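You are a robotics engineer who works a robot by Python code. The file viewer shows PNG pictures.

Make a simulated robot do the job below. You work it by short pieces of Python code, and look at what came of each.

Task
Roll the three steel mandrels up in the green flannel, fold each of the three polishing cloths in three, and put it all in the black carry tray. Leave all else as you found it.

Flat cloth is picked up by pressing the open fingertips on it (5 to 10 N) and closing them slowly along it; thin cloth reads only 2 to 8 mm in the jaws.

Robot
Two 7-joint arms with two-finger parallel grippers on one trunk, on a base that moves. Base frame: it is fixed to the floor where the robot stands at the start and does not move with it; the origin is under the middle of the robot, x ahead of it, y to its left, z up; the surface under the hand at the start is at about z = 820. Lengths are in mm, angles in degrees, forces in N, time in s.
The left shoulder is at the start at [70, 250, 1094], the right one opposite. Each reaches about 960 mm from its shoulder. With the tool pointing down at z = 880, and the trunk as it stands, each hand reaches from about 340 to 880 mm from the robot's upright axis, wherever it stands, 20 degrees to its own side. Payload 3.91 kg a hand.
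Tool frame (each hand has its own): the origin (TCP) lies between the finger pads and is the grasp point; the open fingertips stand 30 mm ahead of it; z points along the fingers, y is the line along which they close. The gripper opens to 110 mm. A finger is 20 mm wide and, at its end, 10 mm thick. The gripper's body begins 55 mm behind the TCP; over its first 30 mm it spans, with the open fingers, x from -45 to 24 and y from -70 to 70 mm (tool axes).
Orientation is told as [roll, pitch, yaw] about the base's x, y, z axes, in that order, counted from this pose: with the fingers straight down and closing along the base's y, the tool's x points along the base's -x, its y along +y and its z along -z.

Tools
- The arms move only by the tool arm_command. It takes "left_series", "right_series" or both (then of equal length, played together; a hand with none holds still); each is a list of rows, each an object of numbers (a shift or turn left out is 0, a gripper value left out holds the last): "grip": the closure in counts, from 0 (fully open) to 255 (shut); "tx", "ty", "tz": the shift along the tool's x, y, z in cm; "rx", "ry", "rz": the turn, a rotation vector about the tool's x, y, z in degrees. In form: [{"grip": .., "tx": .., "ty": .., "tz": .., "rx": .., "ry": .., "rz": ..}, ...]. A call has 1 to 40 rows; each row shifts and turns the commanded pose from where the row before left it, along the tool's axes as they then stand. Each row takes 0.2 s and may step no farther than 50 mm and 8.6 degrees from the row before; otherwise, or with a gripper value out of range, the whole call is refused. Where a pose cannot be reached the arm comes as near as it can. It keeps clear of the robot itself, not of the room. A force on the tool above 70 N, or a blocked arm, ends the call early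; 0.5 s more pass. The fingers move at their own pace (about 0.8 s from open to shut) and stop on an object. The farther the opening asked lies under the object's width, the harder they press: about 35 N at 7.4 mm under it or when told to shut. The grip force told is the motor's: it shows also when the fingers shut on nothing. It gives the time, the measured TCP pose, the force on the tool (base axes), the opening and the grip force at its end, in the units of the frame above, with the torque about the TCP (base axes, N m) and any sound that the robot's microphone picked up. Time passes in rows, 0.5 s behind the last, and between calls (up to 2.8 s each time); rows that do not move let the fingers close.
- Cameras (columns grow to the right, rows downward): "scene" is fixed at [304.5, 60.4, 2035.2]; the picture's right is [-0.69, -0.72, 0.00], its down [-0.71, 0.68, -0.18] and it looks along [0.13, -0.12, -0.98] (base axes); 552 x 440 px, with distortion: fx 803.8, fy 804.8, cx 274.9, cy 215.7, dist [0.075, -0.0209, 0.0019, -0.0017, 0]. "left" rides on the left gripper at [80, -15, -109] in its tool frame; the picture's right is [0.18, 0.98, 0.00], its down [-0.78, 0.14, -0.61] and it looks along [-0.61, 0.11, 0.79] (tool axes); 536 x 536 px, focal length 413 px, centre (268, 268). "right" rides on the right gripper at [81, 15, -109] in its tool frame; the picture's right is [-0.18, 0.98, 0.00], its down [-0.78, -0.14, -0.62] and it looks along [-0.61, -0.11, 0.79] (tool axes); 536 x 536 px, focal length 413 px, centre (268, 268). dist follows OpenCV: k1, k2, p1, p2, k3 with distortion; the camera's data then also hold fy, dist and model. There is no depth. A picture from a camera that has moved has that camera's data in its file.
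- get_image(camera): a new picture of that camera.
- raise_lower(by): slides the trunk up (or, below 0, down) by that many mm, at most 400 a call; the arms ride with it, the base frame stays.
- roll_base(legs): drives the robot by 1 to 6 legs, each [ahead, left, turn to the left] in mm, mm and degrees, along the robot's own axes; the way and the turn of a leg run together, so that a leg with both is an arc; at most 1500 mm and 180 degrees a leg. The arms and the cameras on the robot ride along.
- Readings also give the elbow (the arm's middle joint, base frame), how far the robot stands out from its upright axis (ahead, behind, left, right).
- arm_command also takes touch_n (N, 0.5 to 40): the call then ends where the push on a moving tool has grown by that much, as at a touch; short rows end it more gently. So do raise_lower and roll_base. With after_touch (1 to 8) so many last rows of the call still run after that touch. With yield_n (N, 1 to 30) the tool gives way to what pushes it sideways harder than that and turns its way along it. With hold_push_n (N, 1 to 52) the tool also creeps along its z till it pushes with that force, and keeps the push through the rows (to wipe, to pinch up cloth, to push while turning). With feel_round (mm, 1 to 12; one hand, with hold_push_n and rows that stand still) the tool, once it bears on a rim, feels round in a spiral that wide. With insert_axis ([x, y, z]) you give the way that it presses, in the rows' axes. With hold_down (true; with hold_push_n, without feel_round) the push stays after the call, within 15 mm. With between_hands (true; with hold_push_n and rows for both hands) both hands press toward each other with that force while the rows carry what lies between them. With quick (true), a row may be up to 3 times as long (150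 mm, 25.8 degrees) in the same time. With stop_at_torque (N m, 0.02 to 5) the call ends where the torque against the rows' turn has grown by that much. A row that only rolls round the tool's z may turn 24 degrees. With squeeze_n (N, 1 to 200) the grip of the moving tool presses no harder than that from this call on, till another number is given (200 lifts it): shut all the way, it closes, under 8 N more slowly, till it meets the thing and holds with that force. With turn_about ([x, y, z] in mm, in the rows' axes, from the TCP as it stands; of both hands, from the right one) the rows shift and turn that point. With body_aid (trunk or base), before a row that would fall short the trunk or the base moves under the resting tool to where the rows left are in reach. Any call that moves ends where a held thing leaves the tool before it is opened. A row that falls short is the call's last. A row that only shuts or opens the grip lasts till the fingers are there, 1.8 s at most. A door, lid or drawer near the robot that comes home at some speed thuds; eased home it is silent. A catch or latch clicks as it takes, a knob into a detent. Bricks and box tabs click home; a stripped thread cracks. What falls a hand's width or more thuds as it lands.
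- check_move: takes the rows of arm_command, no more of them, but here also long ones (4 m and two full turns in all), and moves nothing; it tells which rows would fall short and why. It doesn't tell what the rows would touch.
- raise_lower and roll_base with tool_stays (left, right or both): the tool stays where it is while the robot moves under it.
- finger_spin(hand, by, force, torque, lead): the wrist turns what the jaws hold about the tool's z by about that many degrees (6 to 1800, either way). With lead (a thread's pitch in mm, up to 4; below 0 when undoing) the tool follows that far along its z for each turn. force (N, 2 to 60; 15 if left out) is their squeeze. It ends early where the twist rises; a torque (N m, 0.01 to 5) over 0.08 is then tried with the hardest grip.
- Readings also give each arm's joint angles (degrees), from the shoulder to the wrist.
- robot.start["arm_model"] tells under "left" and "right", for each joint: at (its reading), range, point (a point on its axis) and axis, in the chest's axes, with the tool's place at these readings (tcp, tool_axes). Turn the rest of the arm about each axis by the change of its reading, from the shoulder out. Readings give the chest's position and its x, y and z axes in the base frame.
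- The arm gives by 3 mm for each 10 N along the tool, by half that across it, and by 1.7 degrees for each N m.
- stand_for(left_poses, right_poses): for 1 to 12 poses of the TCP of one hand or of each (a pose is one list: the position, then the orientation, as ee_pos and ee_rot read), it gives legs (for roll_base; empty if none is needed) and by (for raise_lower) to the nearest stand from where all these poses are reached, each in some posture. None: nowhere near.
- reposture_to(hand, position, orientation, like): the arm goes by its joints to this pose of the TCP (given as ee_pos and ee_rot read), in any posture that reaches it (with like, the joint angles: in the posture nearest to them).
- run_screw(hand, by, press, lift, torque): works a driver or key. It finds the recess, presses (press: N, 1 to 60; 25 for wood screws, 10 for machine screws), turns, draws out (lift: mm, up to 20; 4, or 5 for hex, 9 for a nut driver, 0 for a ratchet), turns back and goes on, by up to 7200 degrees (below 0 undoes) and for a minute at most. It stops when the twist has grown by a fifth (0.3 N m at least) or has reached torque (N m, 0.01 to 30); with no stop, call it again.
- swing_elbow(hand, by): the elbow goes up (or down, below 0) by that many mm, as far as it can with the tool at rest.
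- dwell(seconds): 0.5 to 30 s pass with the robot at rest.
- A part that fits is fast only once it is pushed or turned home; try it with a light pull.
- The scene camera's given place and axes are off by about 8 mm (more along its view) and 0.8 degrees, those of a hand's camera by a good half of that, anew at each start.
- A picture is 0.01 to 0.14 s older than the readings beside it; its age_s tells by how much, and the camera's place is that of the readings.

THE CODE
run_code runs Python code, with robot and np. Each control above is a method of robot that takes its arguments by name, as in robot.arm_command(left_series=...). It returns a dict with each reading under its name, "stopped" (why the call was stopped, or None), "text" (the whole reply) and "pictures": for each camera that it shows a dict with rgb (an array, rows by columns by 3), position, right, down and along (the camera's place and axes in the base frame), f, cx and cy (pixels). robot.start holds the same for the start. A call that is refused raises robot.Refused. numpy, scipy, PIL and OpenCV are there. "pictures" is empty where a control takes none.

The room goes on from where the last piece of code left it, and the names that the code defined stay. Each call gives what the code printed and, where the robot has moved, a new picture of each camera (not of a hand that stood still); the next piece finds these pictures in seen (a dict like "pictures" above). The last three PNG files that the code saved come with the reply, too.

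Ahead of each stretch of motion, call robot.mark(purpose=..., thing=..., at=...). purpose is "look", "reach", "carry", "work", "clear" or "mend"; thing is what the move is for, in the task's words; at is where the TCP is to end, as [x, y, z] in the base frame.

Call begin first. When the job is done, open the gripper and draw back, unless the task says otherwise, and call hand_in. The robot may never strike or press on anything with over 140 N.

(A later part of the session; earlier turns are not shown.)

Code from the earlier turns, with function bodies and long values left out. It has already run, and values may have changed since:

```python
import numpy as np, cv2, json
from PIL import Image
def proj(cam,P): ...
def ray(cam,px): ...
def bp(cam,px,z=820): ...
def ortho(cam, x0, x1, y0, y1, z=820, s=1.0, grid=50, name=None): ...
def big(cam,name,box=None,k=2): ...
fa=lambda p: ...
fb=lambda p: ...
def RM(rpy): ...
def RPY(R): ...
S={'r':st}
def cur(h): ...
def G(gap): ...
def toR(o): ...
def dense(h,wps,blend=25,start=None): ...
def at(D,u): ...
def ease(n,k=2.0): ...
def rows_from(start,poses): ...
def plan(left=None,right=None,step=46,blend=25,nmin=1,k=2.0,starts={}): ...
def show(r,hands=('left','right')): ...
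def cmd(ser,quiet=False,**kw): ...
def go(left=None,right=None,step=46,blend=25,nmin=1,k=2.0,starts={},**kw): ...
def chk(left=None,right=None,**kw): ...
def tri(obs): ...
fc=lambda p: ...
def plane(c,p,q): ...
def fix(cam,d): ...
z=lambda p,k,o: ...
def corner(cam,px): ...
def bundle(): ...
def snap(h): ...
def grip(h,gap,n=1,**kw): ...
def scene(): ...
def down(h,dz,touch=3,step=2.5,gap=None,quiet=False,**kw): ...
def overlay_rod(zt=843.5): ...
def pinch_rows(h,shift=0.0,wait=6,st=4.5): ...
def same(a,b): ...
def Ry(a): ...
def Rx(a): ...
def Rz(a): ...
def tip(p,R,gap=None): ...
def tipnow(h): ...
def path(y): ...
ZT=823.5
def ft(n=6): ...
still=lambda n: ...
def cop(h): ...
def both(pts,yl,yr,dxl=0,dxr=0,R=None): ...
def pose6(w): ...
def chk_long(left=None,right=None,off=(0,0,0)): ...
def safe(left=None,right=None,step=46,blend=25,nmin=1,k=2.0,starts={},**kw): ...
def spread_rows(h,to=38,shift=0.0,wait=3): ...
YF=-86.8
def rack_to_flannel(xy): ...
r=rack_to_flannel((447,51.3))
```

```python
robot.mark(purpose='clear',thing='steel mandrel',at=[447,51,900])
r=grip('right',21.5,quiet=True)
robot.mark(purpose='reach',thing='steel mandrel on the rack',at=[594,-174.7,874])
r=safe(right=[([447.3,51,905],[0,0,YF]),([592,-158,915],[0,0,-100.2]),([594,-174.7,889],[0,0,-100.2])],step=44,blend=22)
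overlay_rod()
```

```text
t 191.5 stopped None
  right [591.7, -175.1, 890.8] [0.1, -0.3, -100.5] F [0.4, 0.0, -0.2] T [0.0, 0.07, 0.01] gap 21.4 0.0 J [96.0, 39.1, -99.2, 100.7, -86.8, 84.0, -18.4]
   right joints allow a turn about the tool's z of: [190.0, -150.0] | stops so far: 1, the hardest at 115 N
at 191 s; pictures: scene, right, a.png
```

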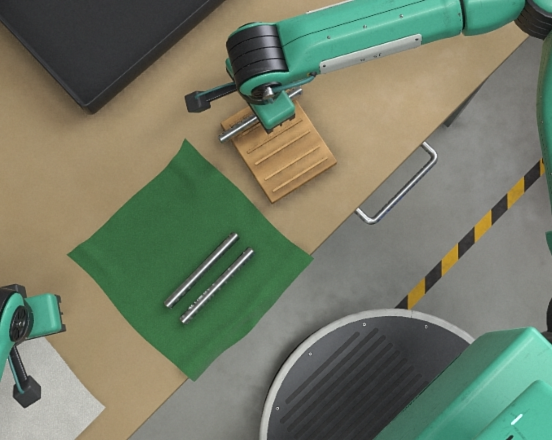

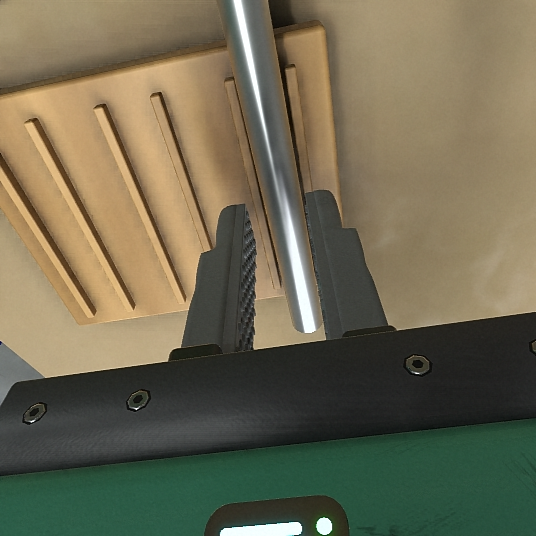

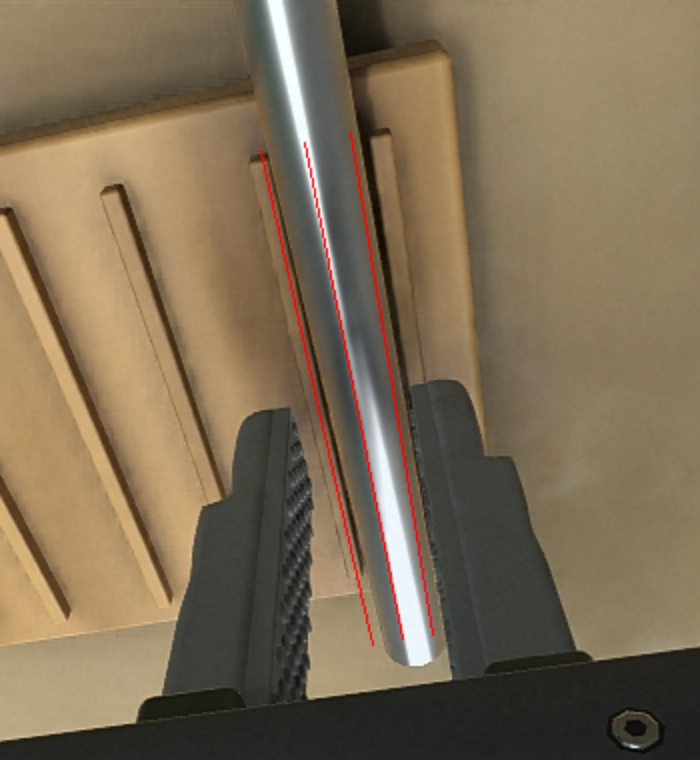

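```python
r=go(right=[([593.7,-175.0,884],[0,0,-100.2])],step=4,k=1,quiet=True)
r=rack_to_flannel((417.5,49.6))
```

```text
[594.1, -175.4, 873.9]
t 198.8 stopped None
  right [417.0, 49.8, 871.5] [0.1, 0.0, -86.9] F [0.5, -0.1, -2.6] T [0.01, 0.07, 0.01] gap 15.4 34.4 J [93.8, 12.1, -97.8, 113.7, -89.6, 82.1, 8.2]
   right joints allow a turn about the tool's z of: [160.0, -180.0] | stops so far: 1, the hardest at 115 N
t 200.8 stopped stopped in row 7 (right hand): the force on the tool changed by as much as was asked; the commanded pose now lies on the row's line, as far along as the tool got
  right [418.1, 49.2, 857.4] [0.1, -0.1, -86.9] F [0.4, 0.0, -1.7] T [-0.01, 0.03, 0.01] gap 15.4 35.2 J [92.7, 12.1, -98.9, 113.4, -91.2, 81.4, 8.2]
   right joints allow a turn about the tool's z of: [160.0, -180.0] | stops so far: 1, the hardest at 115 N | stopped in row 7 (right hand): the force on the tool changed by as much as was asked; the commanded pose now lies on the row's line, as far along as the tool got
at 201 s; pictures: scene, right
```

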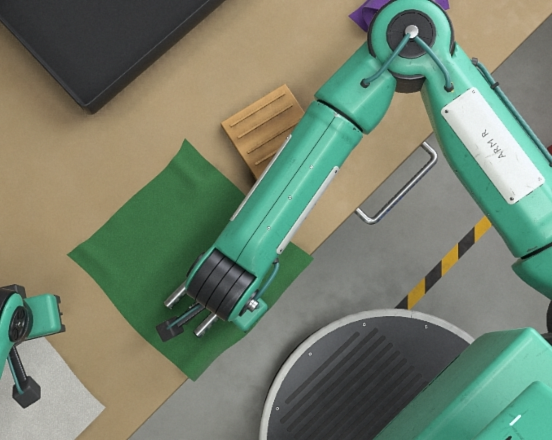

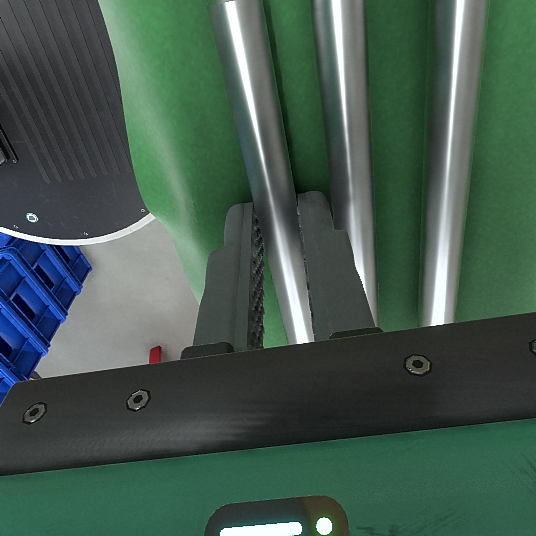

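```python
robot.mark(purpose='clear',thing='steel mandrel',at=[418,49,1000])
r=grip('right',21.5,n=2,quiet=True)
B=RM([0,0,-87])
def Rn(a): return Rz(3)@Ry(a)@Rz(-3)@B
def chk_up(left,right,up):
    ser={}
    for h,w in(('left',left),('right',right)):
        ser[h+'_series']=rows_from(cur(h),[(np.array(q[0],float)-[0,0,up],toR(q[1])) for q in w])
    return robot.check_move(**ser)['text']
for up in (150,220):
  for a in (60,70,78):
    mk=lambda y,dx:[tip([400+dx,y,900+up],Rn(-20)),tip([345+dx,y,835],Rn(-a)),tip([376+dx,y,823],Rn(-a)),tip([400+dx,y,862],Rn(-25)),tip([450+dx,y,858],Rn(25)),tip([488+dx,y,840],Rn(50))]
    print(up,a,chk_up(mk(140,-5),mk(-45,5),up)[:330])
```

```text
150 60 left hand would fall short: row 1, 2, 3, 4 (row 1: joint 4 at its end (1 is at the shoulder); short by 4.0 mm and 1.0 degrees; another posture of the arm reaches the last pose; with body_aid the robot looks for a place from which the rows are in reach)
right hand would fall short: row 2, 3 (row 2: joint 3, 5, 6 at its end (1 is 
150 70 left hand would fall short: row 1, 2, 3, 4 (row 1: joint 4 at its end (1 is at the shoulder); short by 4.0 mm and 1.0 degrees; another posture of the arm reaches the last pose; with body_aid the robot looks for a place from which the rows are in reach)
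right hand would fall short: row 2, 3, 4 (row 2: the arm would meet the robot
150 78 left hand would fall short: row 1, 2, 3, 4 (row 1: joint 4 at its end (1 is at the shoulder); short by 4.0 mm and 1.0 degrees; another posture of the arm reaches the last pose; with body_aid the robot looks for a place from which the rows are in reach)
right hand would fall short: row 2, 3, 4 (row 2: the arm would meet the robot
220 60 left hand would fall short: row 1, 2, 3, 4 (row 1: joint 4 at its end (1 is at the shoulder); short by 4.0 mm and 1.0 degrees; another posture of the arm reaches the last pose; with body_aid the robot looks for a place from which the rows are in reach)
right hand would fall short: row 2, 3, 4 (row 2: joint 3, 5 at its end (1 is 
220 70 left hand would fall short: row 1, 2, 3, 4 (row 1: joint 4 at its end (1 is at the shoulder); short by 4.0 mm and 1.0 degrees; another posture of the arm reaches the last pose; with body_aid the robot looks for a place from which the rows are in reach)
right hand would fall short: row 2, 3, 4 (row 2: joint 3, 5 at its end (1 is 
220 78 left hand would fall short: row 1, 2, 3, 4 (row 1: joint 4 at its end (1 is at the shoulder); short by 4.0 mm and 1.0 degrees; another posture of the arm reaches the last pose; with body_aid the robot looks for a place from which the rows are in reach)
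right hand would fall short: row 2, 3, 4 (row 2: joint 3, 5, 6 at its end (1
at 202 s; pictures: scene, right
```

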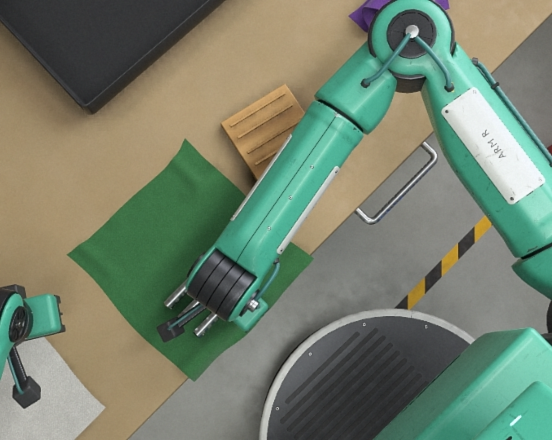

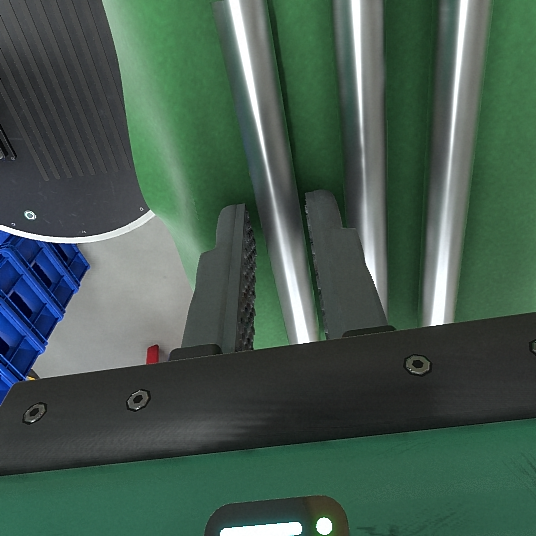

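```python
def chk_off(left,right,off):
    ser={}
    for h,w in(('left',left),('right',right)):
        if w: ser[h+'_series']=rows_from(cur(h),[(np.array(q[0],float)-off,toR(q[1])) for q in w])
    t=robot.check_move(**ser)['text']
    return ' || '.join(l.split('; another')[0].split('; no clear')[0][:170] for l in t.split('\n'))
for off in ((-120,0,60),(-120,0,150),(-170,0,100),(-170,0,170)):
  for a in (65,75):
    mk=lambda y,dx:[tip([370+dx,y,900+off[2]*.5],Rn(-25)),tip([350+dx,y,832],Rn(-a)),tip([376+dx,y,823],Rn(-a)),tip([400+dx,y,862],Rn(-25)),tip([450+dx,y,858],Rn(25)),tip([488+dx,y,840],Rn(50))]
    print(off,a,chk_off(mk(140,-5),mk(-45,5),np.array(off)))
```

```text
(-120, 0, 60) 65 every row is in reach
(-120, 0, 60) 75 right hand would fall short: row 2, 3 (row 2: joint 3, 5 at its end (1 is at the shoulder); short by 5.0 mm and 2.0 degrees
(-120, 0, 150) 65 right hand would fall short: row 2, 3, 6 (row 2: joint 3, 5 at its end (1 is at the shoulder); short by 19.0 mm and 5.0 degrees; the last pose is in reach with the trunk 
(-120, 0, 150) 75 right hand would fall short: row 2, 3, 4, 6 (row 2: joint 3, 5 at its end (1 is at the shoulder); short by 41.0 mm and 12.0 degrees; the last pose is in reach with the tr
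(-170, 0, 100) 65 left hand would fall short: row 6 (row 6: joint 3, 6 at its end (1 is at the shoulder); short by 7.0 mm and 3.0 degrees || right hand would fall short: row 3, 6 (row 3: joint 3, 5 at its end (1 is at the shoulder); short by 28.0 mm and 1.0 degrees
(-170, 0, 100) 75 left hand would fall short: row 6 (row 6: joint 3, 6 at its end (1 is at the shoulder); short by 7.0 mm and 3.0 degrees || right hand would fall short: row 2, 3, 4, 6 (row 2: joint 3, 5 at its end (1 is at the shoulder); short by 23.0 mm and 8.0 degrees
(-170, 0, 170) 65 left hand would fall short: row 6 (row 6: the arm is stretched; short by 16.0 mm and 7.0 degrees || right hand would fall short: row 2, 3, 4, 6 (row 2: joint 3, 5 at its end (1 is at the shoulder); short by 28.0 mm and 7.0 degrees
(-170, 0, 170) 75 left hand would fall short: row 6 (row 6: the arm is stretched; short by 16.0 mm and 7.0 degrees || right hand would fall short: row 2, 3, 4, 6 (row 2: joint 3, 5 at its end (1 is at the shoulder); short by 50.0 mm and 14.0 degrees
at 202 s; pictures: scene
```

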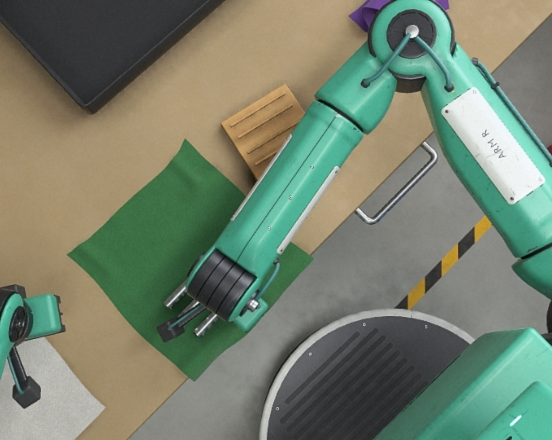

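```python
for off in ((-130,0,0),(-130,0,40),(-130,45,0),(-130,45,40),(-150,45,0)):
  for a in (68,75):
    mk=lambda y,dx:[tip([370+dx,y,900+off[2]*.5],Rn(-25)),tip([350+dx,y,832],Rn(-a)),tip([376+dx,y,823],Rn(-a)),tip([400+dx,y,862],Rn(-25)),tip([450+dx,y,858],Rn(25)),tip([492+dx,y,838],Rn(50))]
    print(off,a,chk_off(mk(140,-5),mk(-45,5),np.array(off)))
```

```text
(-130, 0, 0) 68 right hand would fall short: row 6 (row 6: joint 6 at its end (1 is at the shoulder); short by 4.0 mm and 2.0 degrees
(-130, 0, 0) 75 right hand would fall short: row 6 (row 6: joint 6 at its end (1 is at the shoulder); short by 4.0 mm and 2.0 degrees
(-130, 0, 40) 68 right hand would fall short: row 6 (row 6: joint 6 at its end (1 is at the shoulder); short by 4.0 mm and 2.0 degrees
(-130, 0, 40) 75 right hand would fall short: row 3, 6 (row 3: joint 3, 5 at its end (1 is at the shoulder); short by 19.0 mm and 0.0 degrees
(-130, 45, 0) 68 every row is in reach
(-130, 45, 0) 75 right hand would fall short: row 2, 3 (row 2: joint 3, 5 at its end (1 is at the shoulder); short by 8.0 mm and 4.0 degrees
(-130, 45, 40) 68 right hand would fall short: row 2, 3 (row 2: joint 3, 5 at its end (1 is at the shoulder); short by 8.0 mm and 3.0 degrees
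(-130, 45, 40) 75 right hand would fall short: row 2, 3, 4 (row 2: joint 3, 5 at its end (1 is at the shoulder); short by 20.0 mm and 9.0 degrees
(-150, 45, 0) 68 right hand would fall short: row 3, 6 (row 3: joint 3, 5 at its end (1 is at the shoulder); short by 10.0 mm and 0.0 degrees
(-150, 45, 0) 75 right hand would fall short: row 2, 3, 6 (row 2: joint 3, 5 at its end (1 is at the shoulder); short by 10.0 mm and 5.0 degrees
at 202 s; pictures: scene
```

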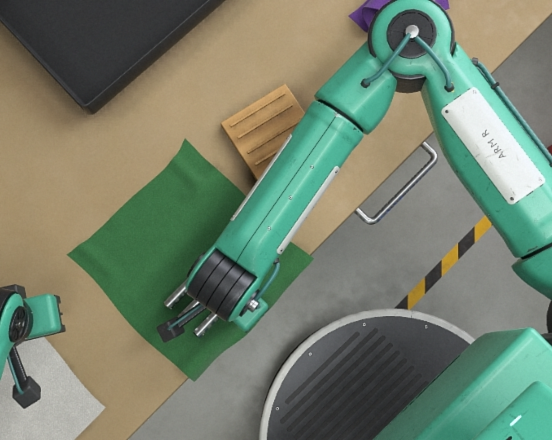

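```python
robot.mark(purpose='reach',thing='near edge of the green flannel',at=[335,-42,840])
p,R=cur('right')
r=safe(left=[tip([492,140,905],Rn(-25),44)],right=[(p+[0,0,48],R,21.5),tip([502,-42,905],Rn(-25),44)],step=44,blend=20)
r=robot.roll_base(legs=[[-130,0,0]]); S['r']=r; show(r); print(r['robot x, y, heading'])
mk=lambda y,dx:[tip([352+dx,y,850],Rn(-55)),tip([351+dx,y,828],Rn(-70))]
r=safe(left=mk(138,-4),right=mk(-42,4),step=36,blend=14)
```

```text
t 204.2 stopped None
  left [479.2, 138.8, 931.9] [25.1, 0.1, -86.8] F [-0.3, -0.1, -0.3] T [0.0, -0.07, -0.02] gap 44.2 0.0 J [116.8, 37.9, -115.8, 132.9, 73.6, -72.6, 10.3]
  right [488.8, -43.0, 931.9] [25.0, 0.1, -87.0] F [-0.3, -0.9, -0.9] T [0.12, -0.07, 0.04] gap 42.2 0.0 J [102.0, 26.9, -99.4, 125.1, -108.7, 83.2, 7.5]
   left joints allow a turn about the tool's z of: [190.0, -170.0] | right joints allow a turn about the tool's z of: [180.0, -180.0] | stops so far: 1, the hardest at 115 N
t 205.8 stopped None
  left [351.3, 138.4, 932.4] [25.2, 0.1, -86.8] F [-0.6, -0.6, -0.4] T [0.04, -0.09, 0.0] gap 44.2 0.1 J [116.8, 37.9, -115.8, 132.9, 73.6, -72.6, 10.3]
  right [360.9, -43.6, 932.6] [25.0, 0.0, -87.0] F [0.2, -0.8, -0.7] T [0.12, -0.01, 0.04] gap 42.2 0.0 J [102.0, 26.9, -99.4, 125.1, -108.7, 83.2, 7.5]
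   stops so far: 1, the hardest at 115 N
[-130.4, -0.1, 0.1]
t 208.5 stopped None
  left [319.3, 136.4, 837.7] [69.7, -0.1, -87.1] F [-0.7, -0.7, 0.0] T [0.02, -0.06, 0.04] gap 44.2 0.0 J [92.9, 22.4, -136.6, 141.1, 2.8, -111.4, 44.3]
  right [327.5, -43.0, 837.9] [69.8, 0.0, -87.0] F [-1.6, -2.0, -1.8] T [0.12, -0.29, 0.21] gap 42.2 0.1 J [99.5, 3.5, -136.3, 134.0, -163.9, 107.1, 53.6]
   left joints allow a turn about the tool's z of: [230.0, -250.0] | right joints allow a turn about the tool's z of: [120.0, -240.0] | stops so far: 1, the hardest at 115 N
at 209 s; pictures: scene, right, left
```

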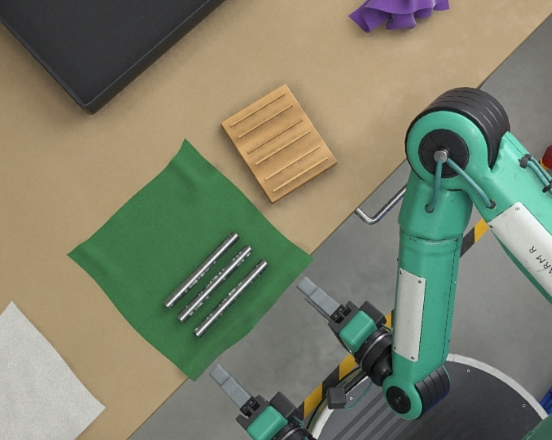

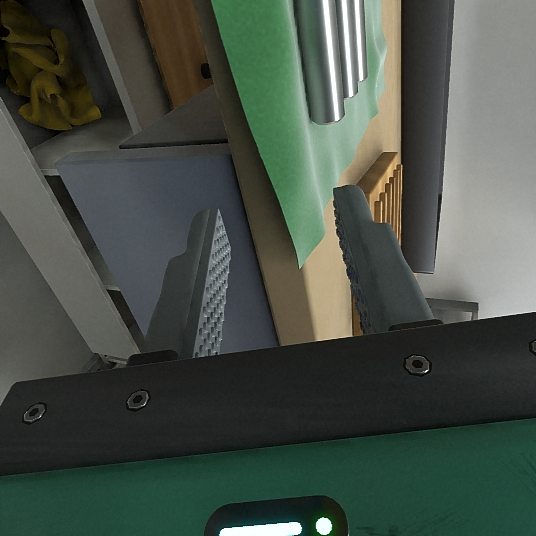

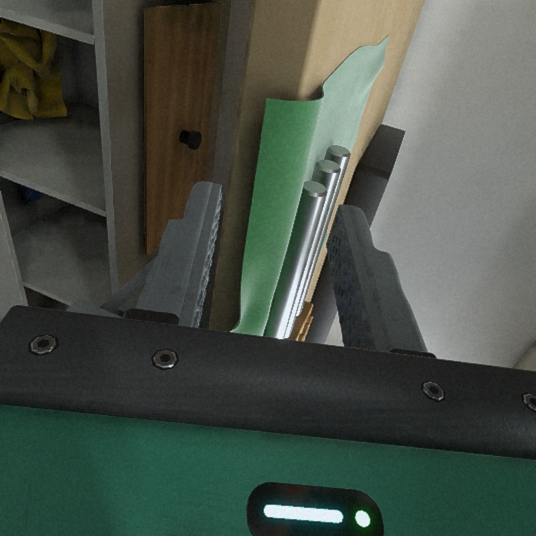

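```python
cR=snap('right'); cL=snap('left'); cS=scene()
print('R corner',tri([(cR,[301,268]),(cS,[313.3,259])]))
print('L corner',tri([(cL,[266,99]),(cS,[193,380.3])]))
print('tips',tipnow('left'),tipnow('right'))
def draw(c,lines,name,box,k):
    im=cv2.resize(c['rgb'],None,fx=k,fy=k,interpolation=cv2.INTER_CUBIC)
    for pts,col in lines:
        a=(proj(c,np.array(pts,float))+.5)*k-.5
        if len(a)>1: cv2.polylines(im,[a.round().astype(np.int32)],False,col,1,cv2.LINE_AA)
        for q in a: cv2.circle(im,tuple(q.round().astype(int)),3,col,-1)
    im=im[box[1]*k:box[3]*k,box[0]*k:box[2]*k]
    Image.fromarray(im).save(name)
E=lambda y:385.5-0.0455*(y+100)
draw(cR,[([[E(y),y,821] for y in(-140,-100,-80,-52,-32,0,30)],(255,0,0)),([[376+(-86-y)*0.09,y,822] for y in(-86,-52,-32,0,30)],(0,0,255))],'a.png',(150,0,420,345),3)
draw(cL,[([[E(y),y,821] for y in(200,170,148,128,100,60)],(255,0,0)),([[x,y,815] for x,y in((363,170),(364,148),(365.5,128),(365,100),(361,60))],(0,0,255))],'b.png',(150,0,420,345),3)
ortho(cS,320,540,-110,220,z=823,s=3,grid=20,name='c.png')
```

```text
R corner (array([376.81, -83.16, 824.67]), [array([-0. ,  3.7]), array([-1.2,  0.1])])
L corner (array([365.76, 172.44, 807.5 ]), [array([-1.4,  3.8]), array([-0.9,  0.5])])
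tips [347.4  137.81 827.29] [355.62 -41.53 827.54]
at 209 s; pictures: a.png, b.png, c.png
```

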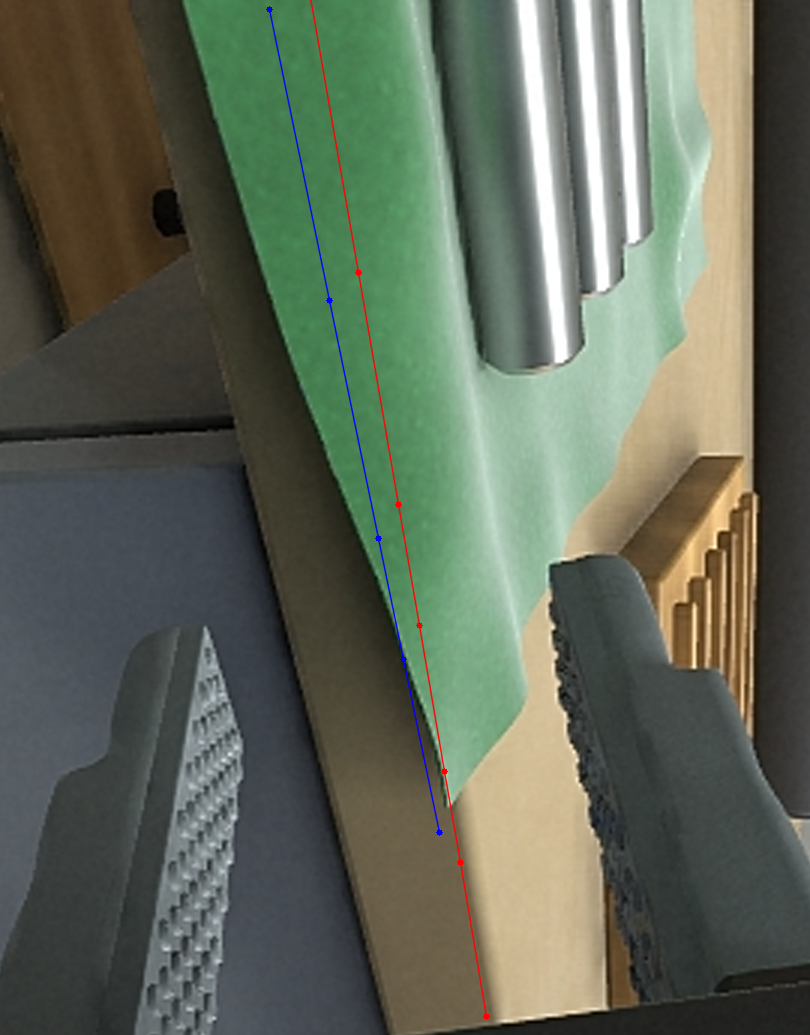

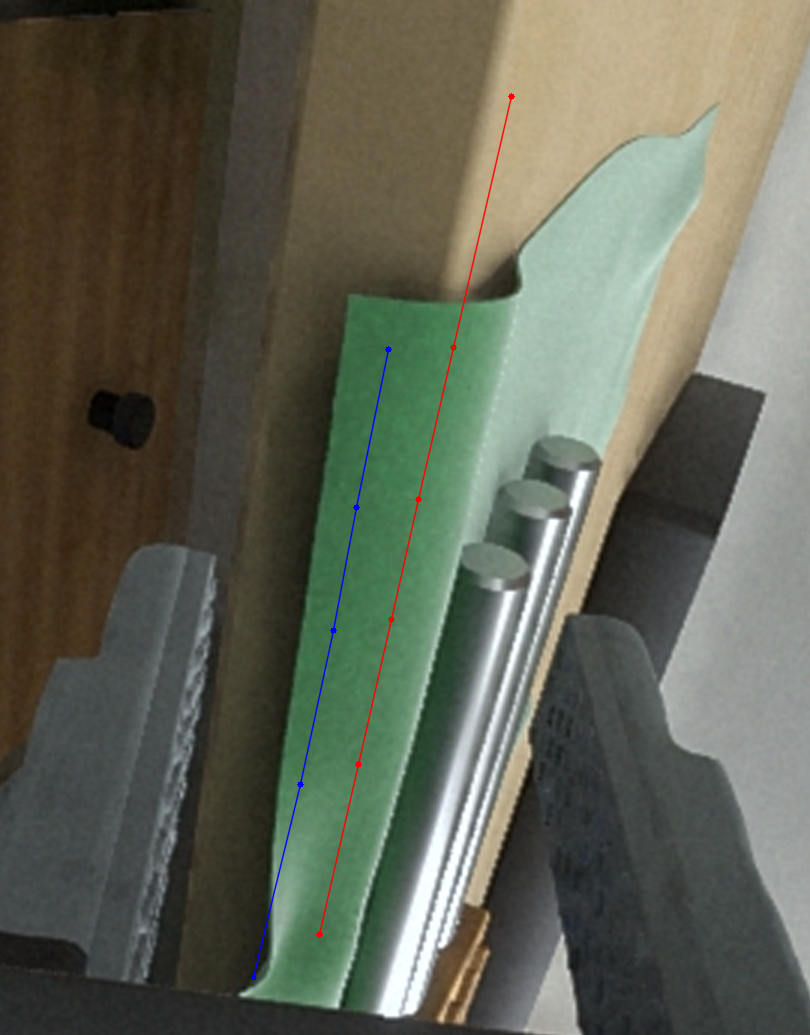

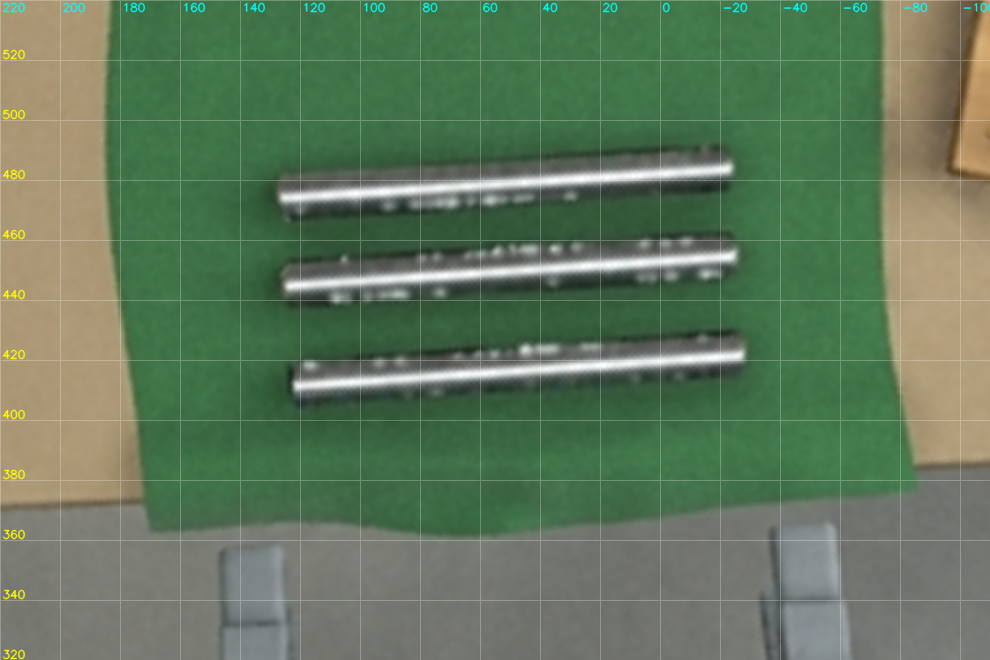

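```python
def Q(q,a,g):
    R=Rn(-a); return tip(np.array(q,float)+R[:,1]*g/2,R,g)
robot.mark(purpose='reach',thing='near edge of the green flannel',at=list(Q([380.3,-42,808],68,40)[0]))
r=safe(left=[Q([352,137.5,799],69,44),Q([372,138.5,799],68,44)],right=[Q([362,-42.5,806],69,42),Q([380.3,-41.5,808],68,40)],step=9,blend=5,k=1.5)
cR=snap('right'); cL=snap('left')
Image.fromarray(cv2.resize(np.hstack([cR['rgb'][:345,150:420],cL['rgb'][:345,150:420]]),None,fx=2.2,fy=2.2,interpolation=cv2.INTER_CUBIC)).save('a.png')
for h in('left','right'): print(tipnow(h)-cur(h)[1][:,1]*S['r'][h+'_finger_gap']/2)
```

```text
t 210.0 stopped None
  left [353.0, 138.2, 830.7] [68.2, -0.1, -86.9] F [-0.7, -0.5, 0.0] T [0.03, -0.06, 0.01] gap 44.2 0.0 J [88.6, 29.7, -129.3, 136.8, 0.0, -103.9, 34.7]
  right [359.9, -41.7, 837.8] [68.2, 0.0, -87.0] F [-1.5, -1.8, -1.8] T [0.11, -0.27, 0.18] gap 42.2 0.1 J [101.8, 5.9, -136.0, 130.7, -163.2, 99.6, 51.4]
   left joints allow a turn about the tool's z of: [230.0, -250.0] | right joints allow a turn about the tool's z of: [120.0, -240.0] | stops so far: 1, the hardest at 115 N
[372.62 139.21 799.04]
[379.89 -40.65 807.07]
at 210 s; pictures: scene, right, left, a.png
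```

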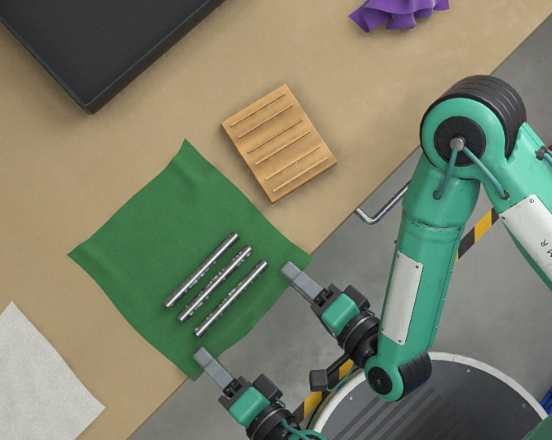

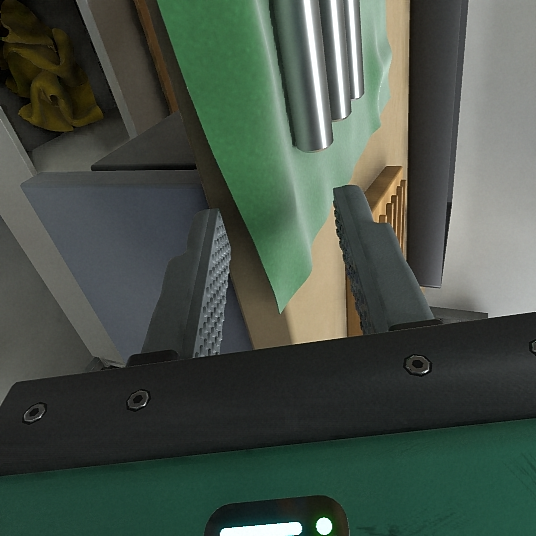

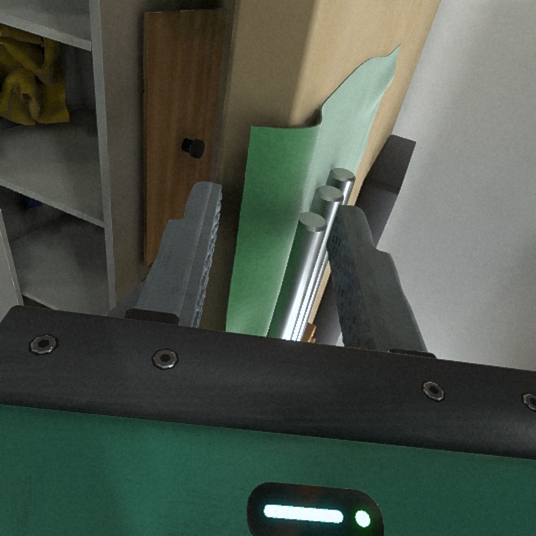

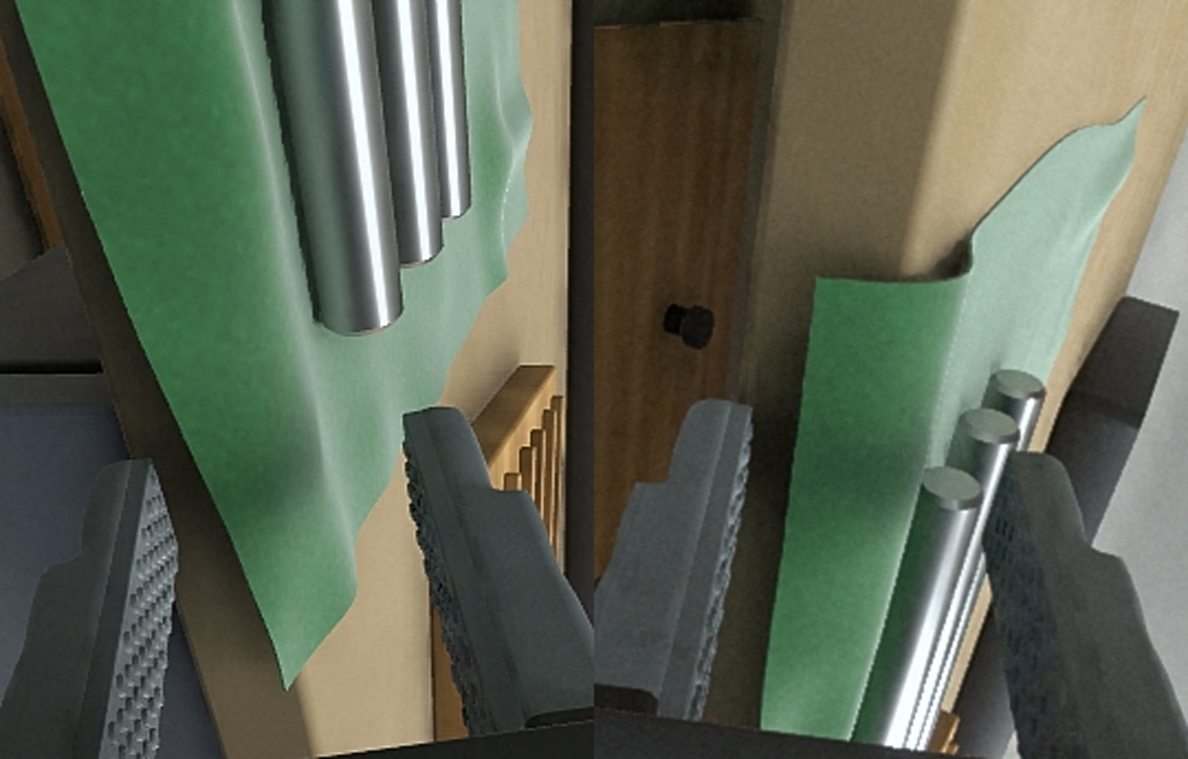

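```python
def seq(h,x,y,z0,g0):
    qs=[([x,y,z0+(826-z0)*f],g0+(22-g0)*f) for f in(.2,.4,.6,.8,1)]+[([x+1.5,y,829],14),([x+3,y,831],0),([x+3,y,831],0),([x+3,y,831],0)]
    return rows_from(cur(h),[Q(q,68,g) for q,g in qs])
ser=dict(left_series=seq('left',372.3,139,799,44),right_series=seq('right',380.2,-41,807,42))
t=robot.check_move(**ser)['text']; print(t); assert 'every row' in t
robot.mark(purpose='work',thing='near edge of the green flannel',at=list(Q([383,-41,831],68,0)[0]))
r=cmd(ser)
cR=snap('right'); cL=snap('left')
Image.fromarray(cv2.resize(np.hstack([cR['rgb'][:345,150:420],cL['rgb'][:345,150:420]]),None,fx=2.2,fy=2.2,interpolation=cv2.INTER_CUBIC)).save('a.png')
```

```text
every row is in reach
t 212.6 stopped None
  left [347.5, 137.2, 843.0] [67.9, 0.4, -86.9] F [-0.7, -0.6, 0.1] T [0.03, -0.06, 0.02] gap 1.6 35.3 J [89.3, 29.9, -128.0, 138.6, 1.6, -105.1, 33.4]
  right [356.0, -42.8, 842.1] [67.8, -0.2, -87.0] F [-1.4, -1.5, -1.8] T [0.1, -0.26, 0.14] gap 1.6 34.9 J [102.1, 6.2, -135.5, 131.6, -162.5, 99.9, 51.1]
   left joints allow a turn about the tool's z of: [230.0, -250.0] | right joints allow a turn about the tool's z of: [120.0, -240.0] | stops so far: 1, the hardest at 115 N
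at 213 s; pictures: scene, right, left, a.png
```

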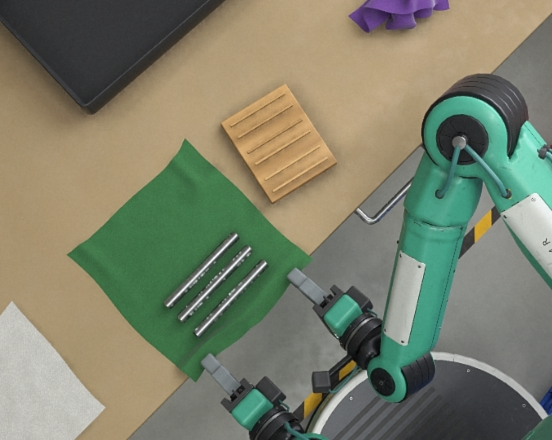

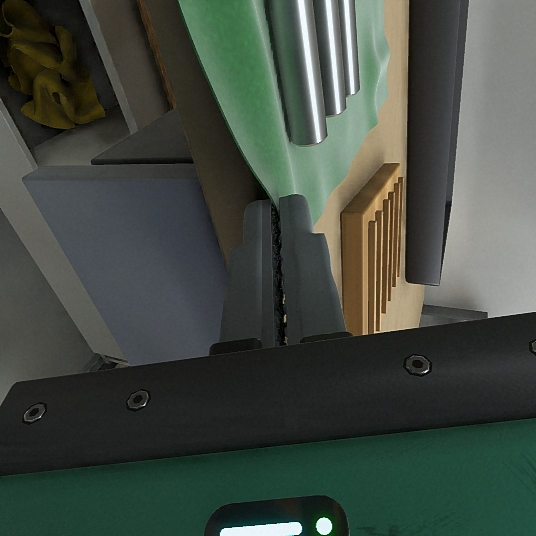

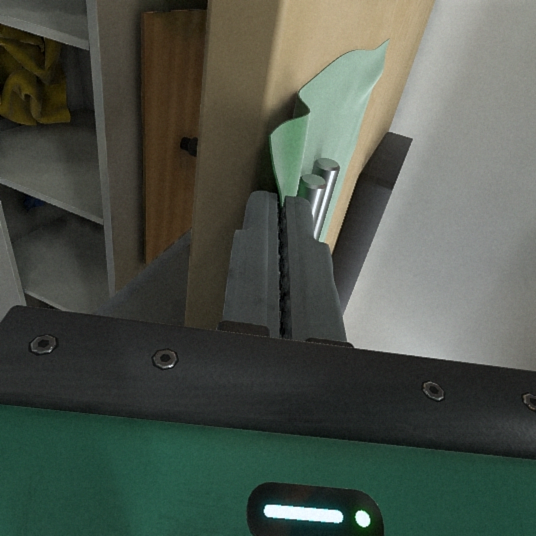

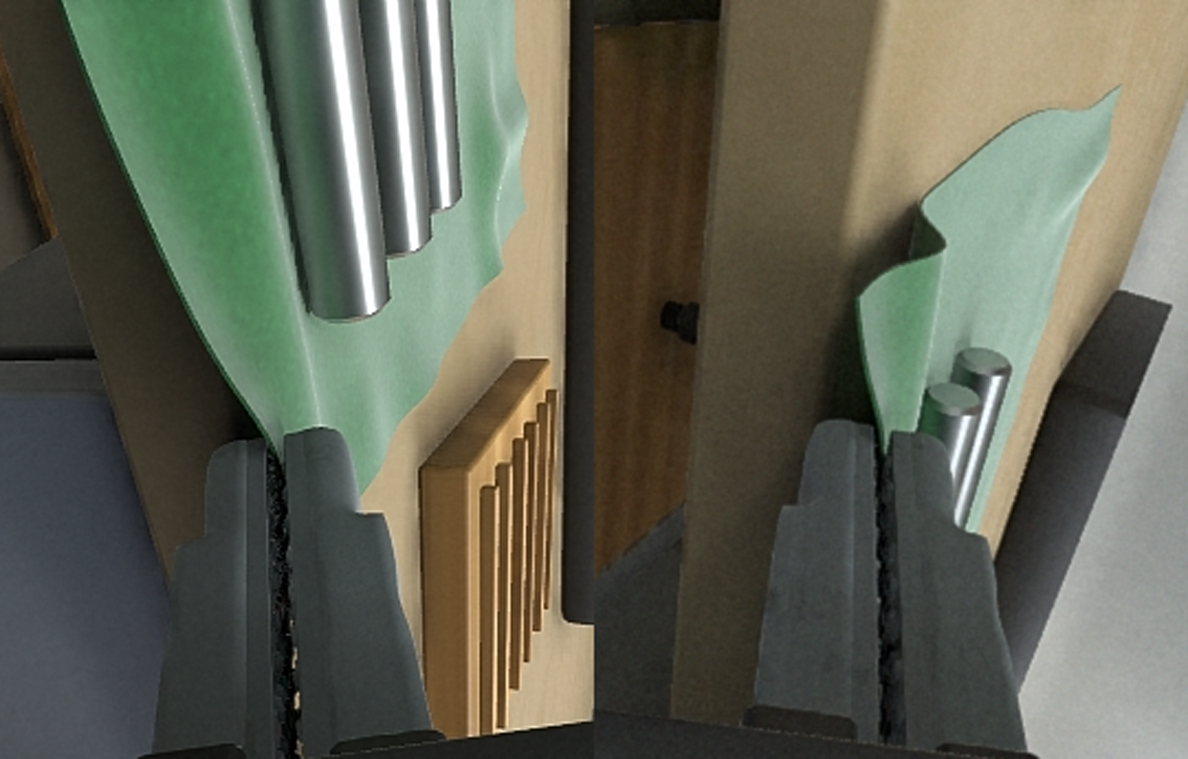

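```python
def pair(pts,yl=139,yr=-41.5,x0=379.5,R=Rn):
    L=[tip([x-4.3,yl+(x-x0)*.045+s,ZT+h],R(a)) for x,h,a,s in pts]; Rr=[tip([x+4.3,yr+(x-x0)*.045-s,ZT+h],R(a)) for x,h,a,s in pts]
    return dict(left=L,right=Rr)
W=pair([(378,33,-45,.3),(400,49,-15,.6),(440,47,15,.8),(470,33,36,.8)])
robot.mark(purpose='work',thing='green flannel over the mandrels',at=list(W['right'][-1][0]))
r=safe(**W,step=26,blend=14,k=3)
ortho(scene(),360,660,-110,220,z=831,s=3,grid=20,name='c.png')
```

```text
t 218.1 stopped None
  left [482.9, 145.2, 880.3] [-35.9, -0.2, -87.0] F [-0.4, -0.2, -0.6] T [0.02, -0.01, 0.02] gap 1.6 34.5 J [92.0, 24.0, -102.0, 69.6, 122.2, -104.1, -41.1]
  right [491.2, -37.9, 879.8] [-36.0, 0.3, -87.2] F [-0.4, 1.7, 0.5] T [-0.19, -0.12, 0.14] gap 1.6 34.7 J [95.2, 8.1, -110.3, 58.6, -50.0, 101.9, -45.5]
   left joints allow a turn about the tool's z of: [130.0, -230.0] | right joints allow a turn about the tool's z of: [230.0, -130.0] | stops so far: 1, the hardest at 115 N
at 218 s; pictures: scene, right, left, c.png
```

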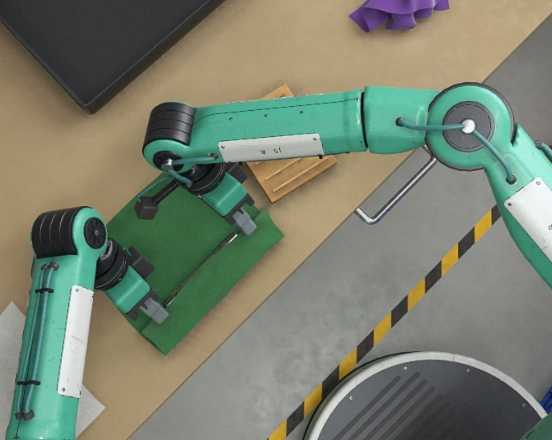

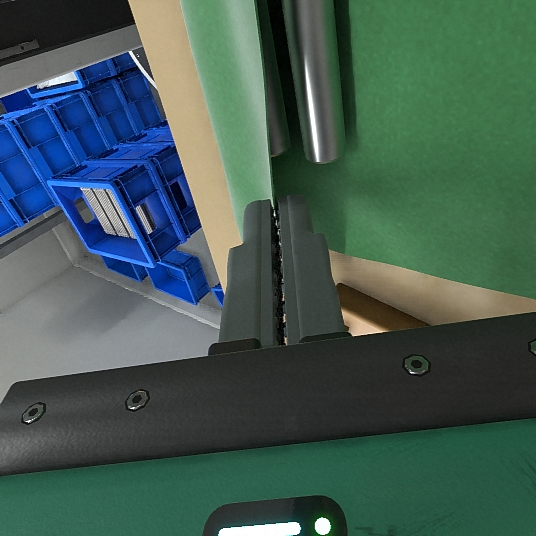

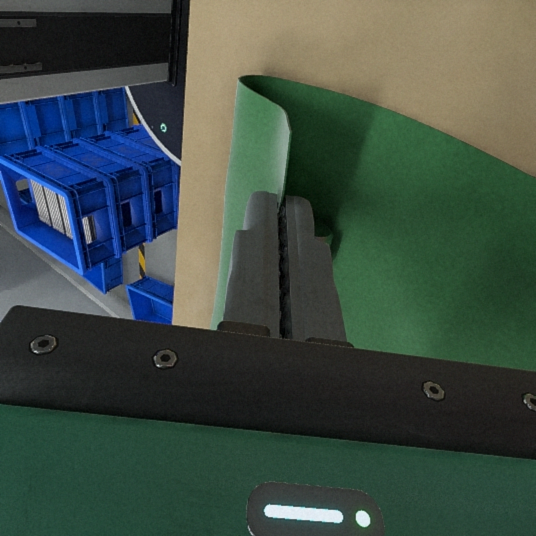

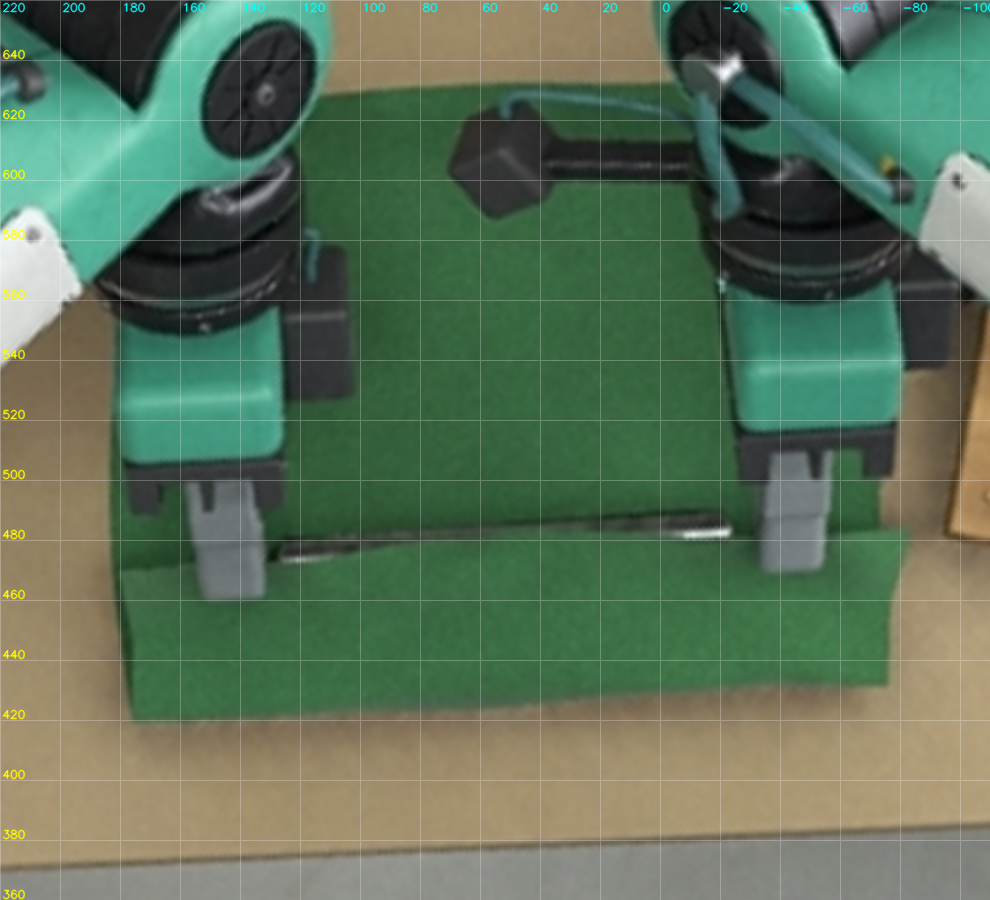

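```python
W=pair([(486,25,42,.8),(496,19,44,.8)])
r=safe(**W,step=8,blend=6,k=1.5)
ortho(scene(),360,660,-110,220,z=831,s=3,grid=20,name='c.png')
ortho(snap('right'),420,540,-90,50,z=831,s=6,grid=10,name='a.png')
```

```text
t 221.0 stopped None
  left [512.9, 145.9, 864.6] [-43.8, -0.1, -87.0] F [-0.7, 0.1, -0.6] T [-0.01, -0.04, 0.01] gap 1.6 35.0 J [88.7, 16.7, -103.4, 52.7, 125.1, -112.5, -48.9]
  right [521.1, -36.4, 865.0] [-43.9, 0.1, -87.1] F [-0.6, 2.1, 0.3] T [-0.21, -0.12, 0.21] gap 1.6 34.8 J [89.7, -0.6, -111.0, 37.2, -48.9, 113.8, -54.5]
   left joints allow a turn about the tool's z of: [120.0, -230.0] | right joints allow a turn about the tool's z of: [230.0, -110.0] | stops so far: 1, the hardest at 115 N
at 222 s; pictures: scene, right, left, c.png, a.png
```

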